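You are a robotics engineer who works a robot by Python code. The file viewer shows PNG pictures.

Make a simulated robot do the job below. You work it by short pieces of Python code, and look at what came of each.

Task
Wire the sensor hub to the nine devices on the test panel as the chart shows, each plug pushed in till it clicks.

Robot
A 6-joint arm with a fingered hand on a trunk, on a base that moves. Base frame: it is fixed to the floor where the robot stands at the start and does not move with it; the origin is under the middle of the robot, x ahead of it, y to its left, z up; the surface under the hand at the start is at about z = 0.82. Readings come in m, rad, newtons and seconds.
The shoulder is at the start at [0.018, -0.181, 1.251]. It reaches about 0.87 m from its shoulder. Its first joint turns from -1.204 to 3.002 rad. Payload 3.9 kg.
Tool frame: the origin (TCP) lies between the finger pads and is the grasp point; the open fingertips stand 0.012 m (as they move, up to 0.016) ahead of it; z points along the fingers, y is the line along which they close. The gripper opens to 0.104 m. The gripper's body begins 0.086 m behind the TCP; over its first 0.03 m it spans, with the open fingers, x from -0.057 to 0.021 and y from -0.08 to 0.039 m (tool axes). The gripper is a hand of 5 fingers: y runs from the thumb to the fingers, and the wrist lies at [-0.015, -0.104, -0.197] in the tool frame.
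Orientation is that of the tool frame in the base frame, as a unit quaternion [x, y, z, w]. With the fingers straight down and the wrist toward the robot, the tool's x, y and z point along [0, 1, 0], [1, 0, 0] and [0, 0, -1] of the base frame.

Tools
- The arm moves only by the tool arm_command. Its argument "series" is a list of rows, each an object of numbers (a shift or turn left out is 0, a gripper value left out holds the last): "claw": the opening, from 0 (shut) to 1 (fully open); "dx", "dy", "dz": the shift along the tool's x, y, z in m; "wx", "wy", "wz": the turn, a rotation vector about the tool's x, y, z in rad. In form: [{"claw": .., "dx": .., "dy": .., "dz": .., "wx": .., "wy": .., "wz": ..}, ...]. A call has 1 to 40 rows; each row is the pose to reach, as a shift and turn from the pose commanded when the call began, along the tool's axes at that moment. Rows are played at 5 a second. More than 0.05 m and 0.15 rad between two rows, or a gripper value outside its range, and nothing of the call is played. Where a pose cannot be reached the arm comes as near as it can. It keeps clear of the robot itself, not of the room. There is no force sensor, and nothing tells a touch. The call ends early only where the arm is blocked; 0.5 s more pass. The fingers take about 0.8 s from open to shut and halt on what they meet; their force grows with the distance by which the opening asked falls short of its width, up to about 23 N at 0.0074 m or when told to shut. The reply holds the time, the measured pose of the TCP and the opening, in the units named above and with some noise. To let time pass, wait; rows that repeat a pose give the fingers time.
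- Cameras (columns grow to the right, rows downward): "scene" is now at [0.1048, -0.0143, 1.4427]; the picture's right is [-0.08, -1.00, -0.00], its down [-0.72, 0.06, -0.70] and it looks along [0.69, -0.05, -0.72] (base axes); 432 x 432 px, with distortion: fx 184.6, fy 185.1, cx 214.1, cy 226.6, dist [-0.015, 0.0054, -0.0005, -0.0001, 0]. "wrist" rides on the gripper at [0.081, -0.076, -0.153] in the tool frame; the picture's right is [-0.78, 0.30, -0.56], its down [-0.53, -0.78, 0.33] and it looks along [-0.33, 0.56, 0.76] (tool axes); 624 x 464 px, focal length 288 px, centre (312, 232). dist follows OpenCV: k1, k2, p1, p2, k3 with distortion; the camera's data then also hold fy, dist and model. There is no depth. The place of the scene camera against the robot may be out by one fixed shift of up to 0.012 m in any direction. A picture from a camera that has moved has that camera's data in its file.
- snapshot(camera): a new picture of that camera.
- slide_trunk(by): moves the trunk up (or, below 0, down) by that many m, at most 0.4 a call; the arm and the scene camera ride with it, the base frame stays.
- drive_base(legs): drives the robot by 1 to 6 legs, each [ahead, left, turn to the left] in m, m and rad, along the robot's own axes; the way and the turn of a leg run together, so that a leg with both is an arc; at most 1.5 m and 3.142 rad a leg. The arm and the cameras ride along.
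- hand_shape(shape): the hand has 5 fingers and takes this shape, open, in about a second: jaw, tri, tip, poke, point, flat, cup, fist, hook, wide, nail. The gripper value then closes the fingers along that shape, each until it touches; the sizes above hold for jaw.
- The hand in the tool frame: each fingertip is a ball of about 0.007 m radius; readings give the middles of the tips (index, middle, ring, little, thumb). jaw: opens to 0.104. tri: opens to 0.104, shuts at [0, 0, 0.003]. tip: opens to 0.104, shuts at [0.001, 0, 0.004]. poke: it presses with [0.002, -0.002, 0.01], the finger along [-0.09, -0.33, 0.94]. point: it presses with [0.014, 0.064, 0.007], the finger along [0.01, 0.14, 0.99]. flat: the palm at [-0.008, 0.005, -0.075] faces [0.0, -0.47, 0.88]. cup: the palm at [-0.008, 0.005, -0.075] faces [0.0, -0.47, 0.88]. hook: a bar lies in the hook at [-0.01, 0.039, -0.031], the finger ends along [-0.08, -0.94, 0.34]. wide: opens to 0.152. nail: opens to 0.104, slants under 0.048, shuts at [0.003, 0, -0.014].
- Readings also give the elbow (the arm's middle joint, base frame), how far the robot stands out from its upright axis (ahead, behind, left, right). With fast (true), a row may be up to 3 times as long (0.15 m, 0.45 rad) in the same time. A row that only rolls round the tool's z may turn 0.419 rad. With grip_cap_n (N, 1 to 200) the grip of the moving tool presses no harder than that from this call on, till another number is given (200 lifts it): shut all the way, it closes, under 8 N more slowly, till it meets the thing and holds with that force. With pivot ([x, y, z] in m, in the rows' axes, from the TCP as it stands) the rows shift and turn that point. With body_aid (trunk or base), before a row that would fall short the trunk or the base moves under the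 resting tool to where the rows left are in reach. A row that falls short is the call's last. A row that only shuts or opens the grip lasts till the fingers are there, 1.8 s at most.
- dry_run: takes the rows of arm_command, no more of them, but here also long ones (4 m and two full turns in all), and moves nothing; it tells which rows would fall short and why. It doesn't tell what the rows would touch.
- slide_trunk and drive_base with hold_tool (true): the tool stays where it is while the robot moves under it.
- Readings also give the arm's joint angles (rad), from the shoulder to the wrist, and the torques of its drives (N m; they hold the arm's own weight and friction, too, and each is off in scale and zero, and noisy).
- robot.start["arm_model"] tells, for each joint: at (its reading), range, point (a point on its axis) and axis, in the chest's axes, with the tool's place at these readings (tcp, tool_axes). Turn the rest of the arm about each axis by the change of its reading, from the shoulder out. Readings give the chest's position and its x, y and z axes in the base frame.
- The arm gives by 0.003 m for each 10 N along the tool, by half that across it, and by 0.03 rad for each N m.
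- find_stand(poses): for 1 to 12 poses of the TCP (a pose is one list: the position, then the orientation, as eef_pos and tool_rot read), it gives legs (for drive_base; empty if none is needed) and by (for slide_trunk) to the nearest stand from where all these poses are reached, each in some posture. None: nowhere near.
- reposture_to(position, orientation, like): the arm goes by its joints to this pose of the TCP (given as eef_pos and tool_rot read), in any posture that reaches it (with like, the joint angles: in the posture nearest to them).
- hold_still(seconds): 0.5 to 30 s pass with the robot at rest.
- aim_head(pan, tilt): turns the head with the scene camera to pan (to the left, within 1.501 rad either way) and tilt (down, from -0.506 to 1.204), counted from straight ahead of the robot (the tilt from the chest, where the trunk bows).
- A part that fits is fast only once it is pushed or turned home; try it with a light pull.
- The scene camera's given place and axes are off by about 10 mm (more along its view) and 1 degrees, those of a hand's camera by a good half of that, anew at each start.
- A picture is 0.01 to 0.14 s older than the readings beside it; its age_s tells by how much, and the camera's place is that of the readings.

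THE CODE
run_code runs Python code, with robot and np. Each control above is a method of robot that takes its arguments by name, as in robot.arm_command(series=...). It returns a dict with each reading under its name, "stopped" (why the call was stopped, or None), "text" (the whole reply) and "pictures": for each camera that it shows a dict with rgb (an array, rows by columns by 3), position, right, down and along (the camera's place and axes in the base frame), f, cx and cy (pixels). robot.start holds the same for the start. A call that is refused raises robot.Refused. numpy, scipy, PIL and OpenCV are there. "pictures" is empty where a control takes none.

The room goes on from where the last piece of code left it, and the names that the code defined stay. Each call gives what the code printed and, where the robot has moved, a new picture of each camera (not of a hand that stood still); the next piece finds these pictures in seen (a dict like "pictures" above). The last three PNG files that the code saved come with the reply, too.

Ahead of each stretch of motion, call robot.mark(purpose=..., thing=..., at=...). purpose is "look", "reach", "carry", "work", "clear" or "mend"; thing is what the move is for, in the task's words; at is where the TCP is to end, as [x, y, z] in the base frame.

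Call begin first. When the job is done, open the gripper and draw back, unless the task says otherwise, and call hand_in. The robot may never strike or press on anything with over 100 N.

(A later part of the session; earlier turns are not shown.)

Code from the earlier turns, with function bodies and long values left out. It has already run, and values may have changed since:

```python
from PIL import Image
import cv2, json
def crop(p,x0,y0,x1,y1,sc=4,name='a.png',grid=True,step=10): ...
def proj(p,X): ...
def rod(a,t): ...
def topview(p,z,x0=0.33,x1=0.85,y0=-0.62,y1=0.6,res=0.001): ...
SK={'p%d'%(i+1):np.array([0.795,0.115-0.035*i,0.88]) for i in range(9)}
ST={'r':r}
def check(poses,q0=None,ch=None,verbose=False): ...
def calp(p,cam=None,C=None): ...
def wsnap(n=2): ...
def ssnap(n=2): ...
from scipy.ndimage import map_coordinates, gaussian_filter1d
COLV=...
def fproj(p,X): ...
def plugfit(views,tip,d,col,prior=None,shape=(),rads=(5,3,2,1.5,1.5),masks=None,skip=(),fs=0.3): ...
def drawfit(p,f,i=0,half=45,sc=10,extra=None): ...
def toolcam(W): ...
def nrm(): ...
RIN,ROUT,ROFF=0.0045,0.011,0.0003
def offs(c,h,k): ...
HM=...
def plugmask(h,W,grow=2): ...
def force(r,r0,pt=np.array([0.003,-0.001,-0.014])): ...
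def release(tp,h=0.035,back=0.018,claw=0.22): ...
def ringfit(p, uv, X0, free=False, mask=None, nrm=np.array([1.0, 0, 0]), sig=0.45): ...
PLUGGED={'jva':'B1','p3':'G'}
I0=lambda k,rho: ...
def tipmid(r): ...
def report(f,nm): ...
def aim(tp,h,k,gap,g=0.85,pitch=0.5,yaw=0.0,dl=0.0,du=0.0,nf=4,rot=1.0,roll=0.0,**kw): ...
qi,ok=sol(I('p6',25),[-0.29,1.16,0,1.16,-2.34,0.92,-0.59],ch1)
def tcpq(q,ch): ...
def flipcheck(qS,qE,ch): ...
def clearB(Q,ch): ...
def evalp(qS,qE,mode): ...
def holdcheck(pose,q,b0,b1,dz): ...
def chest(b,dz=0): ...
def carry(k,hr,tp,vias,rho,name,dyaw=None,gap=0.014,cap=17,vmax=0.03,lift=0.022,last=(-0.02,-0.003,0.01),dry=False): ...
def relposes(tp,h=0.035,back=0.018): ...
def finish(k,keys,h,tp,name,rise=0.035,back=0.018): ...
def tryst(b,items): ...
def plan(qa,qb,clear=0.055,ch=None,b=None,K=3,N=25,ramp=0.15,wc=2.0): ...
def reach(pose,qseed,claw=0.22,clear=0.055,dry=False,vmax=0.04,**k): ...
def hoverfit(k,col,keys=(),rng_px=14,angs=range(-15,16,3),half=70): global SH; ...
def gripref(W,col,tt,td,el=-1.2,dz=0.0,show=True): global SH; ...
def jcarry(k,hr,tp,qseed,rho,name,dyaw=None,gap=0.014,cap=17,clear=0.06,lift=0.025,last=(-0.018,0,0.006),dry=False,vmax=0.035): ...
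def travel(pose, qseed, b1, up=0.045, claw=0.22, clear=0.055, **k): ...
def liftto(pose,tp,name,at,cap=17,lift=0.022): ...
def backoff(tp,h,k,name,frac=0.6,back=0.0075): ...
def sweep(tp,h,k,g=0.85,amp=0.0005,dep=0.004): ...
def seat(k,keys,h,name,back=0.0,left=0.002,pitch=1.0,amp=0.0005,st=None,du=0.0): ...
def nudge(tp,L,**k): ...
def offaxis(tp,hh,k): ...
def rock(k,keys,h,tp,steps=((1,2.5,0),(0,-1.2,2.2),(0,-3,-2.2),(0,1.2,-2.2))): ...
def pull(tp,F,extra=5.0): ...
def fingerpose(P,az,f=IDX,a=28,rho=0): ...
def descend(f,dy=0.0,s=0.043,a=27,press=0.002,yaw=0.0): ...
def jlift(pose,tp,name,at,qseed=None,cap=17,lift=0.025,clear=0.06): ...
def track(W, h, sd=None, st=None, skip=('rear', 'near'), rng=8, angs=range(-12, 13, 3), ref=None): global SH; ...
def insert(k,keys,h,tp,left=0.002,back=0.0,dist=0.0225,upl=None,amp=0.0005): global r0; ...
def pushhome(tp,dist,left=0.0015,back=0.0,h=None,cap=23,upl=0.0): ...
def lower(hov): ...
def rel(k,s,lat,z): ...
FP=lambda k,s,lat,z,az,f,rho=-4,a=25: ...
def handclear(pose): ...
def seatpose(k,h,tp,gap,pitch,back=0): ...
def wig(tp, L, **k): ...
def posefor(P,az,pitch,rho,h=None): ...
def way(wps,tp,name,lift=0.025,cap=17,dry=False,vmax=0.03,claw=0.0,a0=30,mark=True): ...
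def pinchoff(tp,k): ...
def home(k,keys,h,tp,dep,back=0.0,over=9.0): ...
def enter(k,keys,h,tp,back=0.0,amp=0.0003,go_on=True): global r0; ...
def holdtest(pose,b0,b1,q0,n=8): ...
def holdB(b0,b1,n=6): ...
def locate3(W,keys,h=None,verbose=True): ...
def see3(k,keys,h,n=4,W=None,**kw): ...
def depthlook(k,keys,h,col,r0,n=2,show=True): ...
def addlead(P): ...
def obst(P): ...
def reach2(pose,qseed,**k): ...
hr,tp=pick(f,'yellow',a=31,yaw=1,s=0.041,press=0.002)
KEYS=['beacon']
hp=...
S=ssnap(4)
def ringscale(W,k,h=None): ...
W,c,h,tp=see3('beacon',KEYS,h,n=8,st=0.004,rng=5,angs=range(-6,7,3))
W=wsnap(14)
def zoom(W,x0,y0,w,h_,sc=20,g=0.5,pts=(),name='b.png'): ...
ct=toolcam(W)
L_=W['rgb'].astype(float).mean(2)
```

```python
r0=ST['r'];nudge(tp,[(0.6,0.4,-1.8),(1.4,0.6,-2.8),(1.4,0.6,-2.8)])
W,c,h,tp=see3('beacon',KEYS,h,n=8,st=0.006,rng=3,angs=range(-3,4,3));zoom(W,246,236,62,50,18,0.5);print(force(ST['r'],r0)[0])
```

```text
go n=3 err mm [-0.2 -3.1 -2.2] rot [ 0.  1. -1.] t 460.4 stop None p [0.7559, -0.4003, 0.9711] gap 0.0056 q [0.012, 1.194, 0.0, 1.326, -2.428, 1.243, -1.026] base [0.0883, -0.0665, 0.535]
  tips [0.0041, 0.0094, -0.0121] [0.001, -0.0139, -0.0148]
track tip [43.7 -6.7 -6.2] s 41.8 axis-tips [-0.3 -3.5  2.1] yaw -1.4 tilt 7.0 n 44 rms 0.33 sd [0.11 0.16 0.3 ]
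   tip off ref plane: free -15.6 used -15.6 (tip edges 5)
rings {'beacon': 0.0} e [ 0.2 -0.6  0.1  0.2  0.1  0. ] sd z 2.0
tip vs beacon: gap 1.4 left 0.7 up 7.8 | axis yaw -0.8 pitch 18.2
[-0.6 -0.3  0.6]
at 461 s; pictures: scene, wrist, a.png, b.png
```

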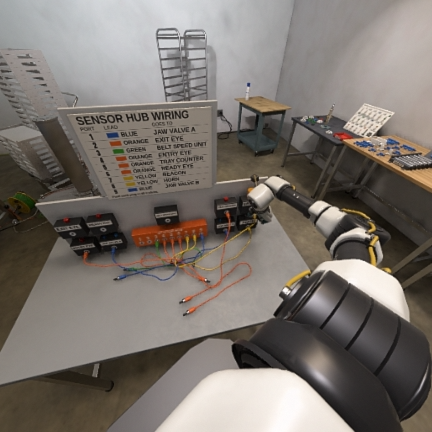

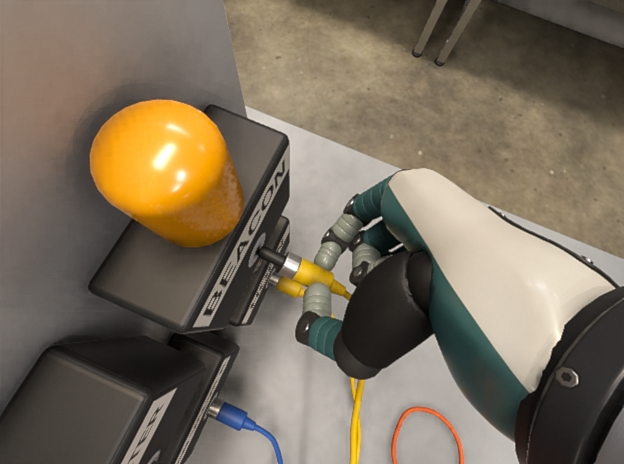

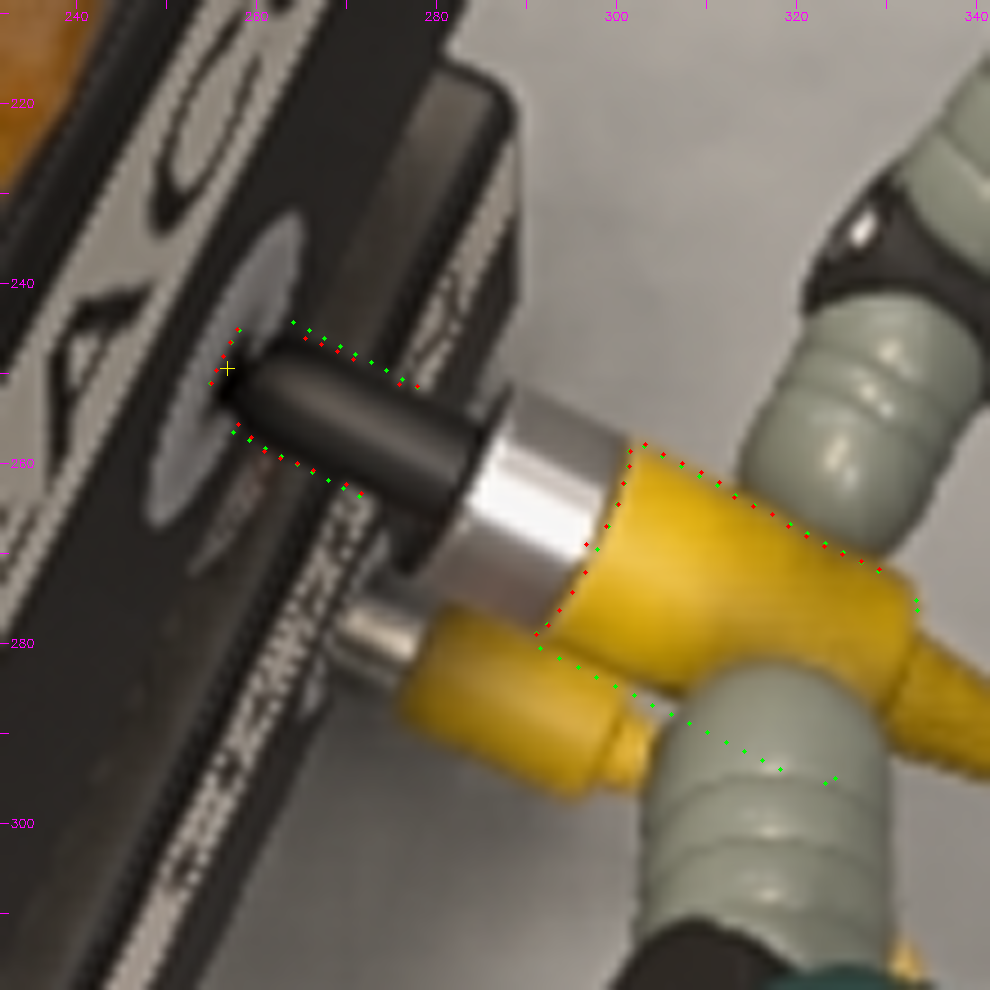

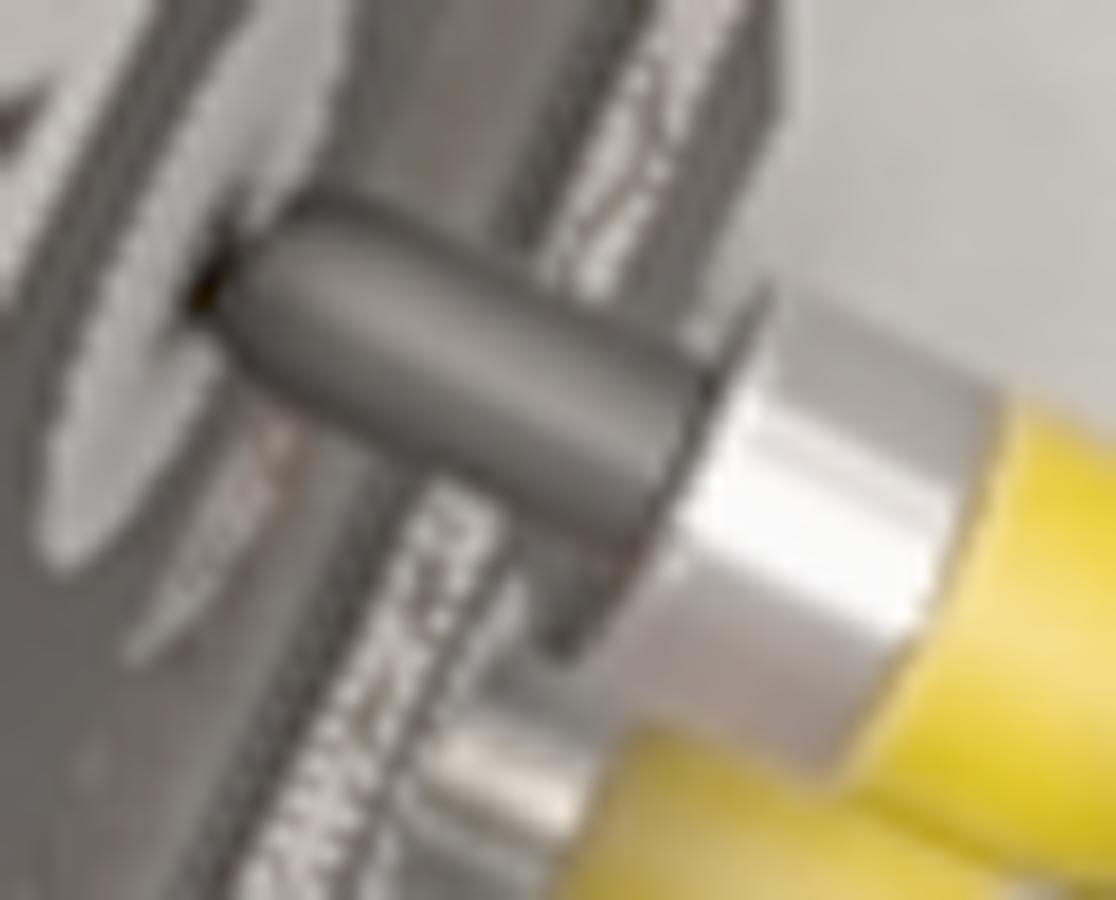

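```python
Wold=W;W=wsnap(14);print('change since last',np.abs(W['rgb'][240:290,255:335].astype(float)-Wold['rgb'][240:290,255:335]).mean())
def colouredge(Wp,hh):
    ct=toolcam(Wp) if 'rd' in Wp and np.linalg.norm(Wp['position'])>0.5 else Wp
    im=Wp['rgb'].astype(float);Y=(im[...,0]+im[...,1])/2-im[...,2];P=hh['tip']-0.0252*hh['d'];v=P-ct['position'];v/=np.linalg.norm(v);ey=np.cross(hh['d'],v);ey/=np.linalg.norm(ey)
    a=fproj(ct,P[None])[0];e=fproj(ct,(P-0.005*hh['d'])[None])[0]-a;e/=np.linalg.norm(e);l=np.array([-e[1],e[0]]);o=[]
    for s in np.arange(-10,10.1,1):
        t=np.arange(-5,5.01,0.25);p=a+s*l+t[:,None]*e;y=map_coordinates(Y,p.T[::-1],order=3);hi=y[t>3].mean();lo=y[t<-3].mean();o.append((s,t[-1]-np.trapezoid(np.clip((y-lo)/(hi-lo),-0.1,1.1),t)))
    o=np.array(o);half=np.linalg.norm(fproj(ct,(P+0.0074*ey)[None])[0]-a);A=np.c_[np.ones(len(o)),o[:,0],np.sqrt(half**2-o[:,0]**2)];co=np.linalg.lstsq(A,o[:,1],rcond=None)[0]
    print('view angle by curvature %.1f, by model %.1f'%(-np.degrees(np.arcsin(co[2])),np.degrees(np.arcsin(v@hh['d']))),'res',(o[:,1]-A@co).round(1));return -np.degrees(np.arcsin(co[2]))
colouredge(hr['cW'],hr)
hm=dict(h);hm['d']=np.array([np.cos(0.29),0.03,np.sin(0.29)]);hm['d']/=np.linalg.norm(hm['d']);hm['tip']=(h['tip']-0.0252*h['d'])+0.0252*hm['d']
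colouredge(W,hm);colouredge(Wold,hm)
L_=W['rgb'].astype(float).mean(2);e=np.array([0.9,0.43])
for p0_ in((287.3,253.5),(286.5,255),(285.8,256.3)):
    print([int(map_coordinates(L_,[[p0_[1]+t*e[1]],[p0_[0]+t*e[0]]],order=3)[0]) for t in np.arange(-4,4.1,0.5)])
S=ssnap(12);u=proj(calp(S),SK['beacon']);crop(S,int(u[0])-15,int(u[1])-13,int(u[0])+20,int(u[1])+17,28,'a.png')
```

```text
change since last 1.0455833333333333
view angle by curvature 5.5, by model 5.4 res [ 0.   0.   0.  -0.  -0.  -0.  -0.  -0.1 -0.1 -0.1 -0.   0.   0.1  0.1  0.1  0.   0.  -0.   0.  -0.  -0.1]
view angle by curvature -4.0, by model -5.1 res [-0.  0.  0. -0.  0.  0.  0. -0. -0. -0.  0.  0. -0. -0. -0.  0.  0. -0.  0.  0. -0.]
view angle by curvature -4.1, by model -5.1 res [-0.  0.  0.  0.  0. -0. -0. -0. -0. -0.  0.  0.  0. -0. -0.  0. -0.  0.  0.  0. -0.]
[45, 54, 70, 83, 89, 84, 68, 53, 58, 82, 106, 112, 107, 104, 103, 103, 103]
[49, 63, 82, 98, 103, 93, 70, 49, 48, 71, 109, 139, 142, 126, 112, 107, 107]
[38, 38, 41, 47, 51, 49, 42, 34, 44, 80, 130, 167, 174, 162, 149, 145, 144]
at 461 s; pictures: a.png
```

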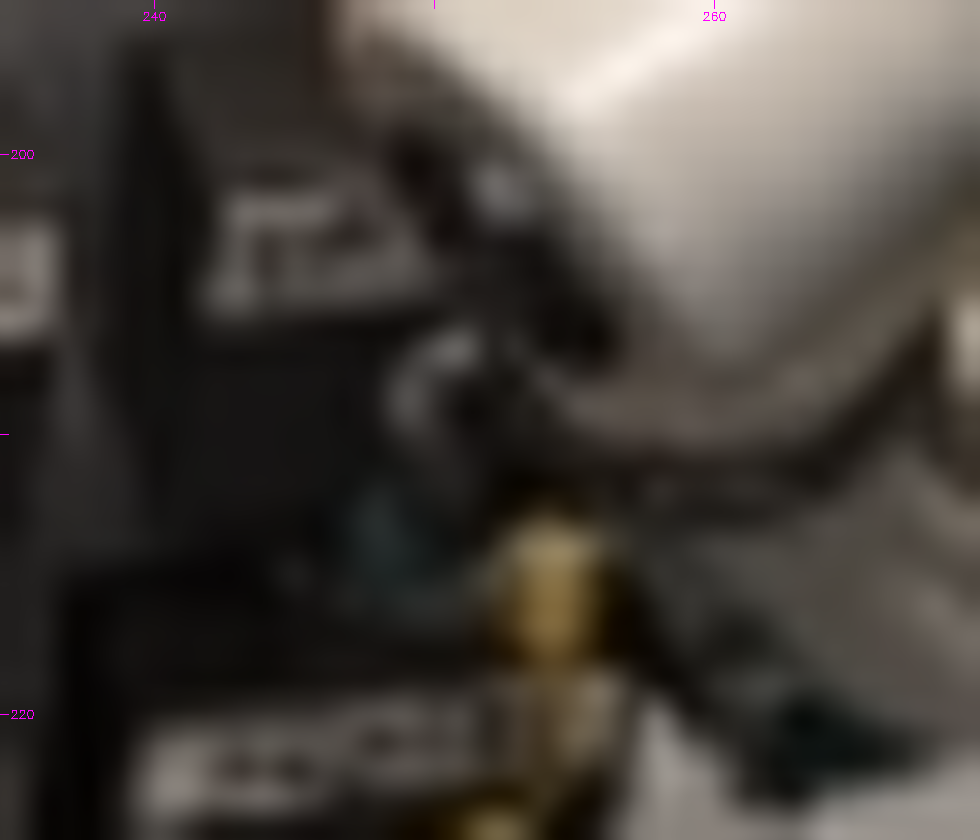

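```python
def bend(ct,hh,col):
    Y=ct['rgb'].astype(float)@COLV[col];P=hh['tip']-hh['sh']['s2']*hh['d'];v=P-ct['position'];v/=np.linalg.norm(v);ey=np.cross(hh['d'],v);ey/=np.linalg.norm(ey)
    a=fproj(ct,P[None])[0];e=fproj(ct,(P-0.005*hh['d'])[None])[0]-a;e/=np.linalg.norm(e);l=np.array([-e[1],e[0]]);o=[]
    for s in np.arange(-9.5,9.6,1):
        t=np.arange(-5,5.01,0.25);p=a+s*l+t[:,None]*e;y=map_coordinates(Y,p.T[::-1],order=3);hi=y[t>3].mean();lo=y[t<-3].mean();o.append((s,t[-1]-np.trapezoid(np.clip((y-lo)/(hi-lo),-0.1,1.1),t)))
    o=np.array(o);half=np.linalg.norm(fproj(ct,(P+0.0074*ey)[None])[0]-a);A=np.c_[np.ones(len(o)),o[:,0],np.sqrt(half**2-o[:,0]**2)];co=np.linalg.lstsq(A,o[:,1],rcond=None)[0]
    return -np.arcsin(co[2]),np.arcsin(v@hh['d']),np.std(o[:,1]-A@co)
def track2(W,h,tipedge=True,sb=0.008,**kw):
    g=track(W,h,st=0.006,skip=('rear','near')+(() if tipedge else('tip',)),**kw);c=g['cW'];col=hr['col'];rt,rd_=hr['tip'],hr['d'];nn=np.array([-rd_[2],0,rd_[0]])/np.hypot(rd_[0],rd_[2])
    b0_=0.0
    if 'cW' in hr: x=bend(hr['cW'],hr,col);b0_=0.5*(x[0]-x[1])
    f=g
    for rep in range(2):
        th,mo,sd=bend(c,f,col);th-=b0_
        def pri(t,d):
            v=t-0.025*d-c['position'];return[((t-0.04*d)-(rt-0.04*rd_))@nn/0.0004,(np.arcsin(v@d/np.linalg.norm(v))-th)/(sb/3)]
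        f=plugfit([c],f['tip'],f['d'],col,prior=pri,rads=(2,1.5),masks=[HM],skip=('rear','near')+(() if tipedge else('tip',)))
    f['cW']=c;f['mid']=f['tip']-0.038*f['d'];f['fm']=tipmid(W['rd']);f['col']=col;report(f,'  with bend %.1f (sd %.2f, bias %.1f)'%(np.degrees(th),sd,np.degrees(b0_)));return f
def see4(k,keys,h,n=6,W=None,**kw):
    W=W or wsnap(n);hh=track2(W,h,**kw);c=locate3(W,keys,hh);tp=offs(c,hh,k)
    Image.fromarray(drawfit(hh['cW'],hh,0,55,9,extra=[proj(c,SK[k])])).save('a.png');return W,c,hh,tp
W,c,h,tp=see4('beacon',KEYS,hm,W=W,tipedge=False,rng=3,angs=range(-3,4,3));print(pinchoff(tp,'beacon'))
```

```text
track tip [42.7 -5.5 -4. ] s 41.2 axis-tips [-0.3 -3.5  2. ] yaw 0.3 tilt 10.5 n 40 rms 0.36 sd [0.49 0.57 1.06]
   tip off ref plane: free -12.8 used -13.2 (tip edges 0)
  with bend -5.2 (sd 0.04, bias 0.2) tip [41.  -3.9 -0.6] s 40.4 axis-tips [-0.3 -3.7  1.6] yaw 3.0 tilt 16.1 n 40 rms 0.38 sd [0.17 0.2  0.38]
rings {'beacon': 0.0} e [ 0.2 -0.6  0.1  0.2  0.1  0. ] sd z 2.0
tip vs beacon: gap 1.2 left -0.3 up 1.1 | axis yaw -2.2 pitch 8.5
[-41.5444  -1.7382  -7.784 ]
at 461 s; pictures: a.png
```

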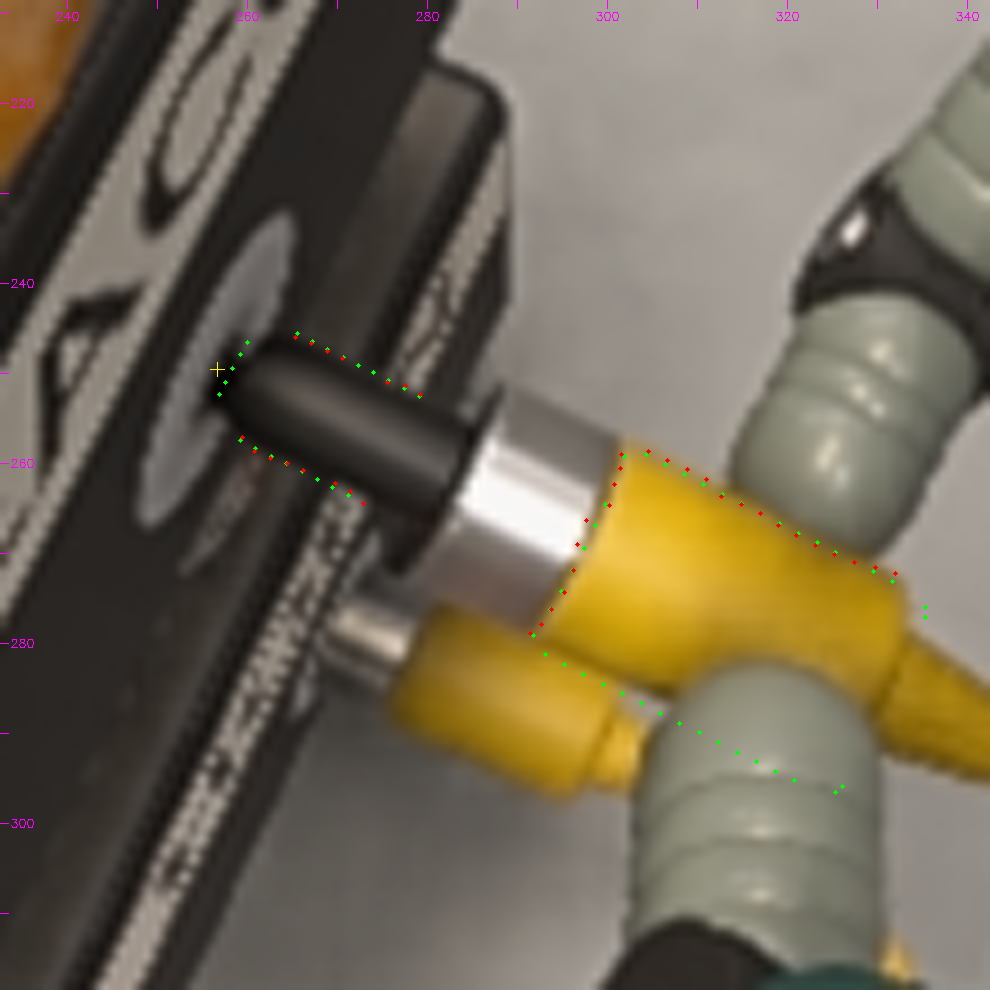

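```python
r0=ST['r'];nudge(tp,[(0.6,0.4,-0.3),(1.5,0.5,-0.3),(2.5,0.5,-0.1),(3.5,0.5,0.3),(4.7,0.5,0.8)])
W,c,hh,tp,dep=depthlook('beacon',KEYS,h,'yellow',r0,n=4);print(pinchoff(tp,'beacon'));print(np.degrees(bend(hh['cW'],hh,'yellow')[:2]))
```

```text
go n=5 err mm [ 0.9 -2.6 -0.6] rot [-3.  2. -0.] t 461.8 stop None p [0.7606, -0.4001, 0.9703] gap 0.0056 q [0.038, 1.18, 0.0, 1.312, -2.44, 1.251, -1.047] base [0.0883, -0.0665, 0.535]
  tips [0.0041, 0.0094, -0.0121] [0.001, -0.0139, -0.0148]
depth 2.6 | slip 0.2 yaw 0.8 | tip left 0.1 up 2.3 | rms 0.43 rings ['beacon'] | F [ 0.5  0.4 -0.1]
[-37.4669  -1.0784  -6.4381]
[-6.2355 -4.9977]
at 462 s; pictures: scene, wrist, a.png
```

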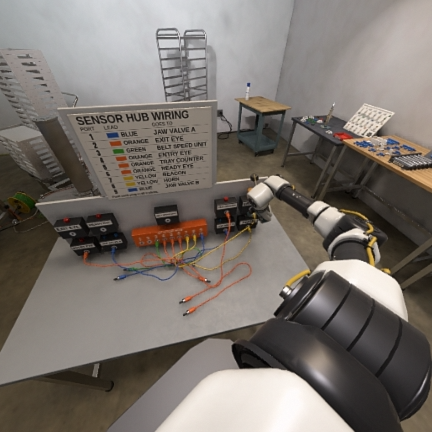

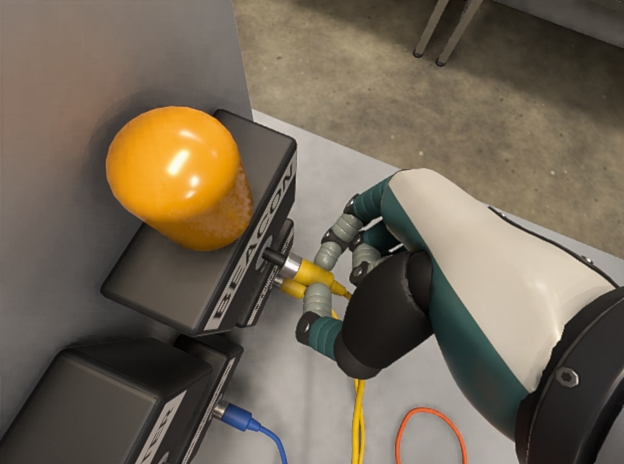

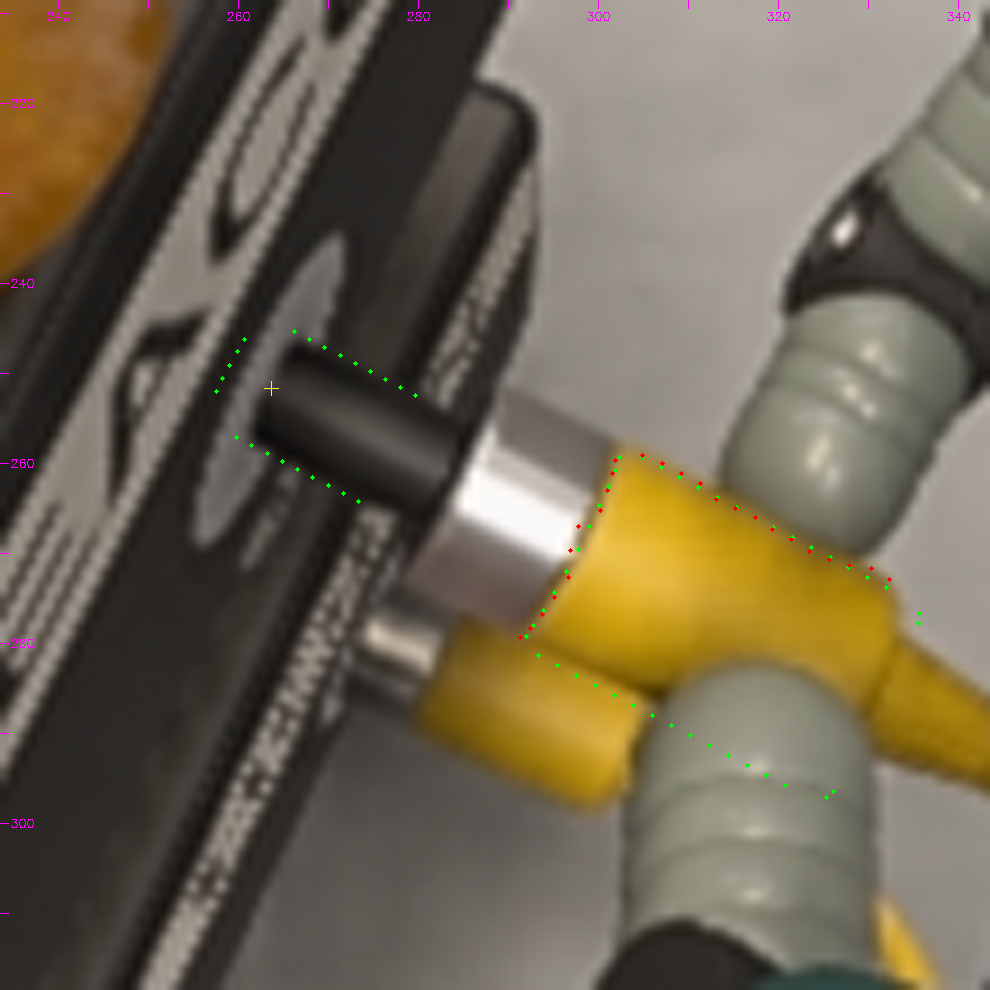

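```python
wig(tp,[(0.8,0.1,1.2,0,0),(1.3,0.2,3.0,0,0),(1.6,0.4,5.0,0,0),(1.9,0.5,6.4,0,0),(1.9,0.5,6.4,0,0)])
h=dict(h);pv_=h['tip']-0.04*h['d'];h['d']=rod(np.array([0,1.,0]),np.radians(-9))@h['d'];h['tip']=pv_+0.04*h['d'];h['mid']=h['tip']-0.038*h['d']
W,c,hh,tp,dep=depthlook('beacon',KEYS,h,'yellow',r0,n=4);print(pinchoff(tp,'beacon'));print(np.degrees(bend(hh['cW'],hh,'yellow')[:2]),'pitch',np.degrees((tp[1]@hh['d'])[2]))
```

```text
go n=5 err mm [ 2.3 -0.7  0.7] rot [ 3.  2. -4.] t 465.8 stop None p [0.7604, -0.4013, 0.9759] gap 0.0045 q [0.045, 1.185, 0.0, 1.312, -2.436, 1.264, -1.051] base [0.0882, -0.0665, 0.535]
  tips [0.0041, 0.0094, -0.0121] [0.001, -0.0139, -0.0148]
depth 2.8 | slip 0.7 yaw 2.1 | tip left 0.5 up 0.1 | rms 0.60 rings ['beacon'] | F [3.9 1.1 2. ]
[-37.2867  -1.6006  -2.348 ]
[-1.1574  3.5044] pitch -0.7393544429901903
at 466 s; pictures: scene, wrist, a.png
```

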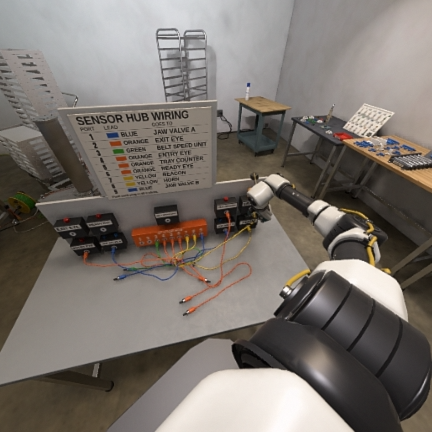

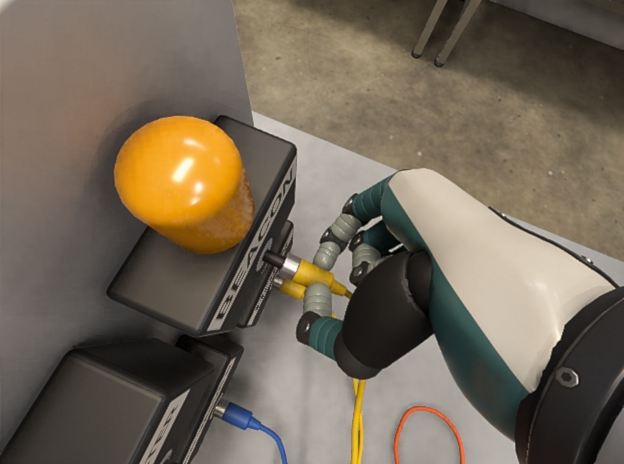

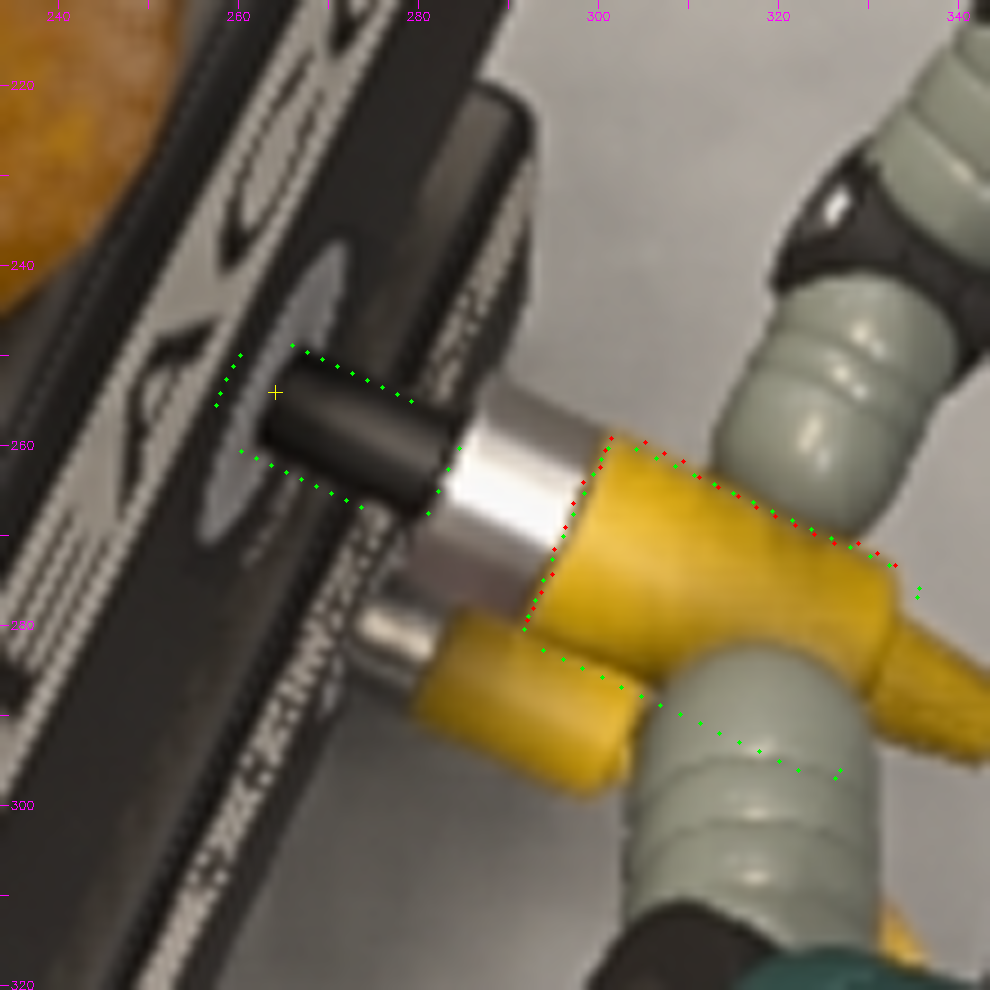

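```python
wig(tp,[(-0.5,0.5,1.5,0,0),(-0.5,1.0,3.0,0,0),(1.0,1.1,3.2,0,0),(3.0,1.2,3.3,0,0)])
W,c,hh,tp,dep=depthlook('beacon',KEYS,h,'yellow',r0,n=3);print(pinchoff(tp,'beacon'));b_=np.degrees(bend(hh['cW'],hh,'yellow')[:2]);print(b_,'pitch',np.degrees((tp[1]@hh['d'])[2])+b_[1]-b_[0])
```

```text
go n=4 err mm [ 0.6 -1.5 -1.4] rot [ 3.  2. -3.] t 466.9 stop None p [0.7634, -0.4003, 0.979] gap 0.0046 q [0.07, 1.178, 0.0, 1.307, -2.445, 1.281, -1.063] base [0.0883, -0.0665, 0.535]
  tips [0.0041, 0.0094, -0.0121] [0.001, -0.0139, -0.0148]
depth 6.7 | slip 0.2 yaw 4.2 | tip left -0.7 up 3.0 | rms 0.59 rings ['beacon'] | F [4.4 2.4 3.3]
[-33.8452  -1.1796   1.1872]
[3.1682 4.5706] pitch -0.1436859883943642
at 467 s; pictures: scene, wrist, a.png
```

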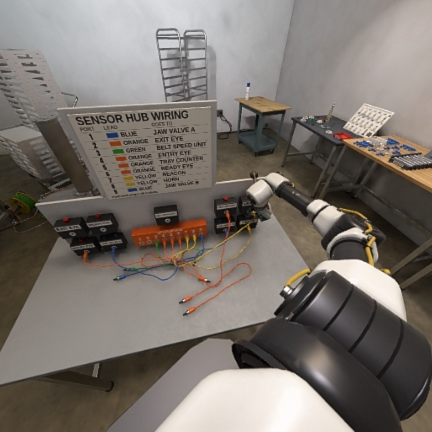

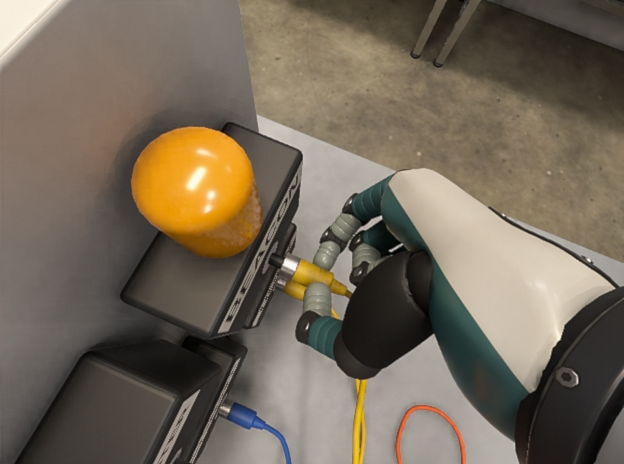

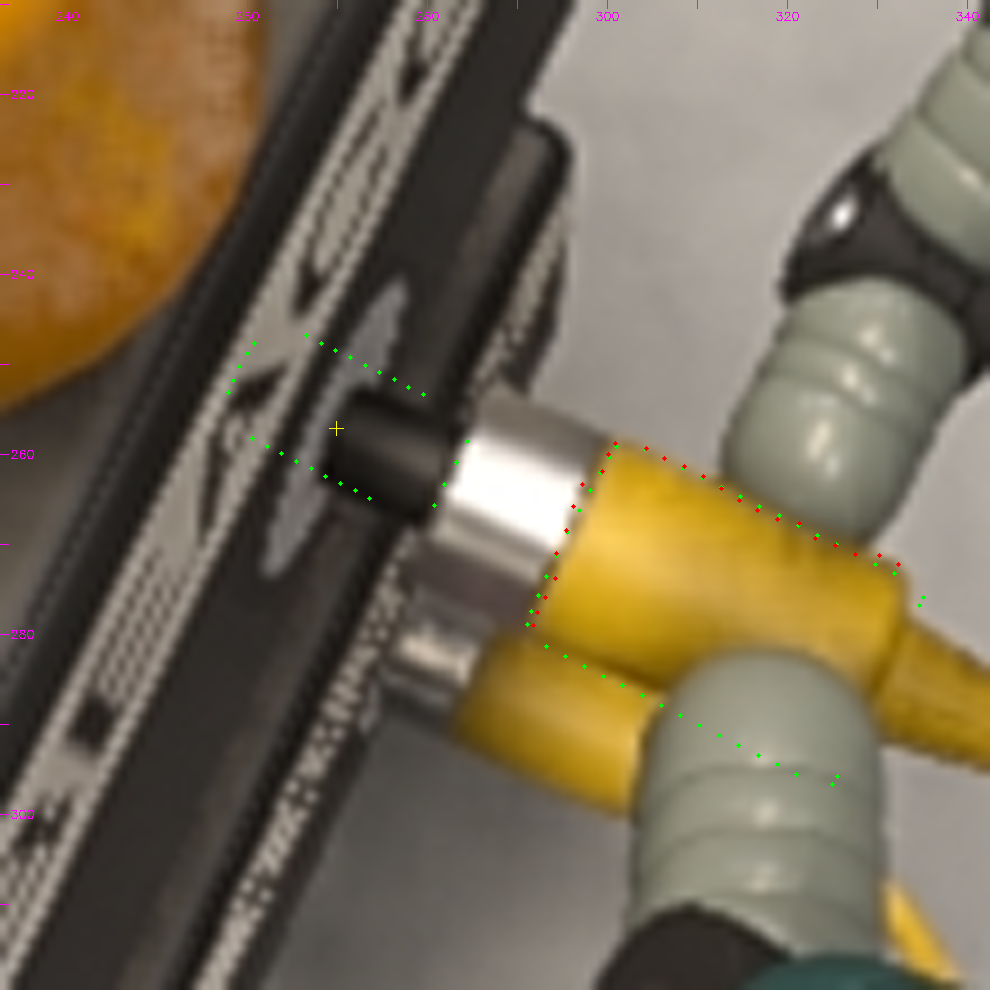

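```python
D=16-6.7+9.5;L=[]
for x in np.linspace(0,D,8)[1:]:
    a=np.clip((x-2)/(D-5),0,1);L.append((x,1.7*a,0.6*a,0,0))
wig(tp,L+[L[-1]],claw=0.0,grip_cap_n=21)
W,c,hh,tp,dep=depthlook('beacon',KEYS,h,'yellow',r0,n=3);print(pinchoff(tp,'beacon'));W1=W
```

```text
go n=8 err mm [ 6.5 -0.5 -2.9] rot [ 6.  1. -5.] t 468.6 stop None p [0.7767, -0.4001, 0.9813] gap 0.0045 q [0.169, 1.115, 0.0, 1.236, -2.512, 1.307, -1.136] base [0.0882, -0.0666, 0.535]
  tips [0.0035, 0.0103, -0.0119] [0.0013, -0.0145, -0.0146]
depth 15.6 | slip 3.2 yaw 0.9 | tip left 0.8 up 6.3 | rms 0.52 rings ['beacon'] | F [18.4  5.   2.5]
[-22.1189  -1.1239   3.7999]
at 469 s; pictures: scene, wrist, a.png
```

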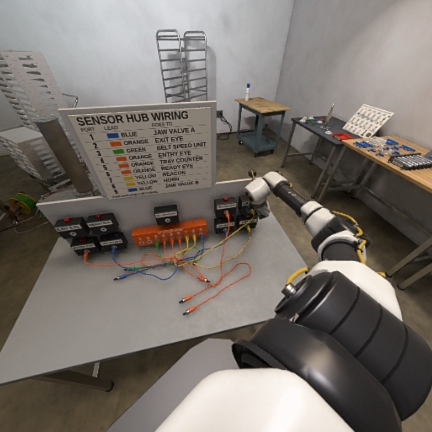

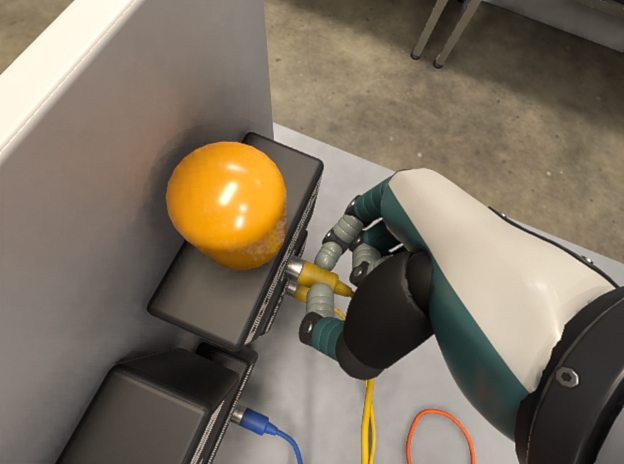

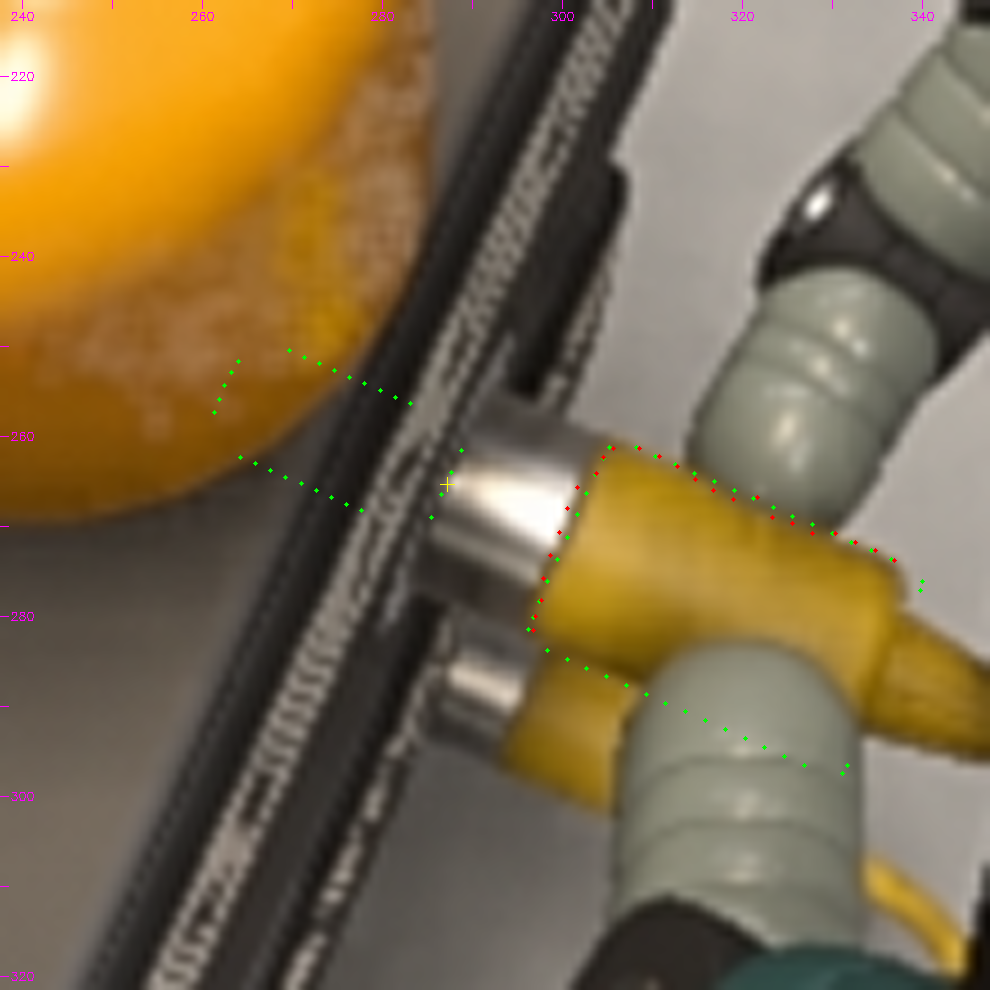

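```python
A=crop(W1,265,235,325,295,10,None)
pull(tp,force(ST['r'],r0)[0],extra=6.0)
W2,c,hh,tp,dep=depthlook('beacon',KEYS,h,'yellow',r0,n=3);B=crop(W2,265,235,325,295,10,None);Image.fromarray(np.hstack([A,B])).save('b.png')
```

```text
go n=3 err mm [-12.3  -5.9  -1. ] rot [-3. -6.  9.] t 470.2 stop None p [0.7746, -0.3992, 0.9803] gap 0.0044 q [0.099, 1.161, 0.0, 1.286, -2.466, 1.281, -1.086] base [0.0887, -0.0665, 0.537]
depth 15.3 | slip 1.0 yaw 5.4 | tip left -0.9 up 4.6 | rms 0.58 rings ['beacon'] | F [-6.8  4.6  1.6]
at 470 s; pictures: scene, wrist, a.png, b.png
```

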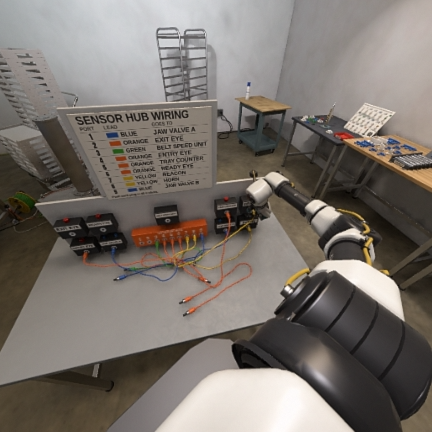

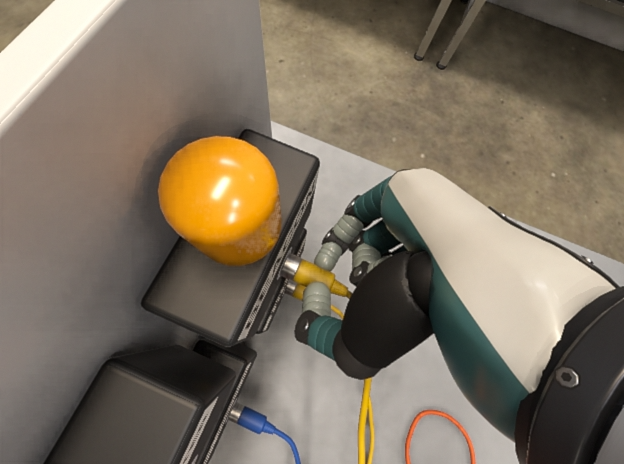

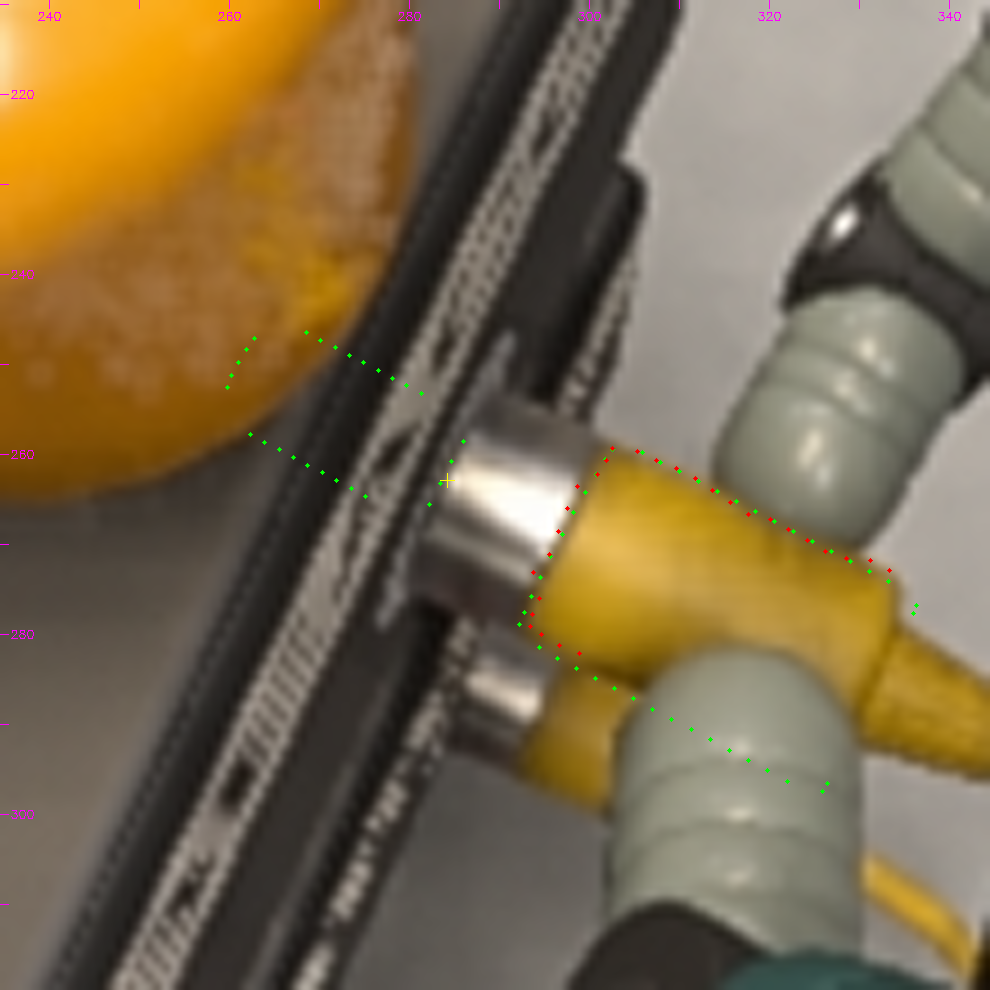

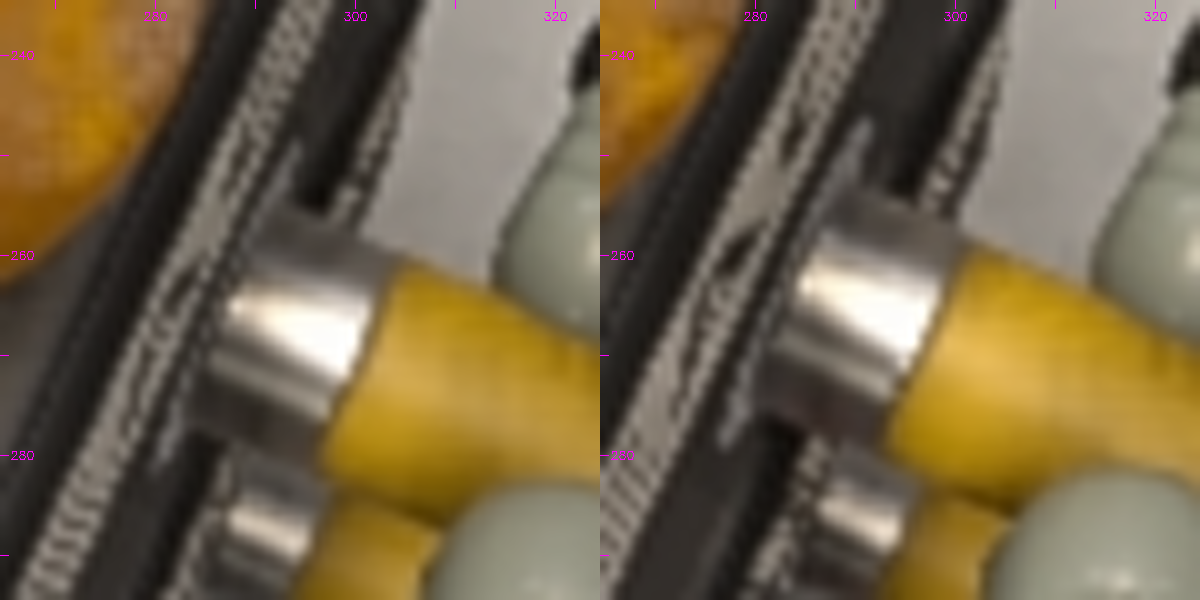

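```python
u=tp[1]@np.array([np.sin(0.47),0,-np.cos(0.47)]);print(check([(tp[0]-0.018*nrm()*x+0.033*u*x,tp[1]) for x in(0.3,0.6,1)]))
release(tp,h=0.033,back=0.018);PLUGGED['beacon']='Y2'
W=wsnap(3);c=calp(W);u=proj(c,SK['beacon']);crop(W,int(u[0])-40,int(u[1])-35,int(u[0])+60,int(u[1])+35,10,'a.png')
S=ssnap(12);cs=calp(S);Image.fromarray(topview(cs,0.826,0.36,0.82,-0.38,0.32,0.0005)).save('b.png')
```

```text
{'ok': True, 'marg': np.float64(0.44), 'step': np.float64(0.08), 'arm': np.float64(0.099), 'hand': np.float64(0.026), 'q': array([-0.04,  1.33,  0.  ,  1.34, -2.29,  1.23, -1.01])}
go n=5 err mm [ 3.9 -2.5 -1.4] rot [-3.  2.  2.] t 471.7 stop None p [0.7532, -0.4092, 1.0124] gap 0.0233 q [-0.07, 1.353, 0.0, 1.379, -2.274, 1.23, -0.976] base [0.0883, -0.0665, 0.535]
at 472 s; pictures: scene, wrist, a.png, b.png
```

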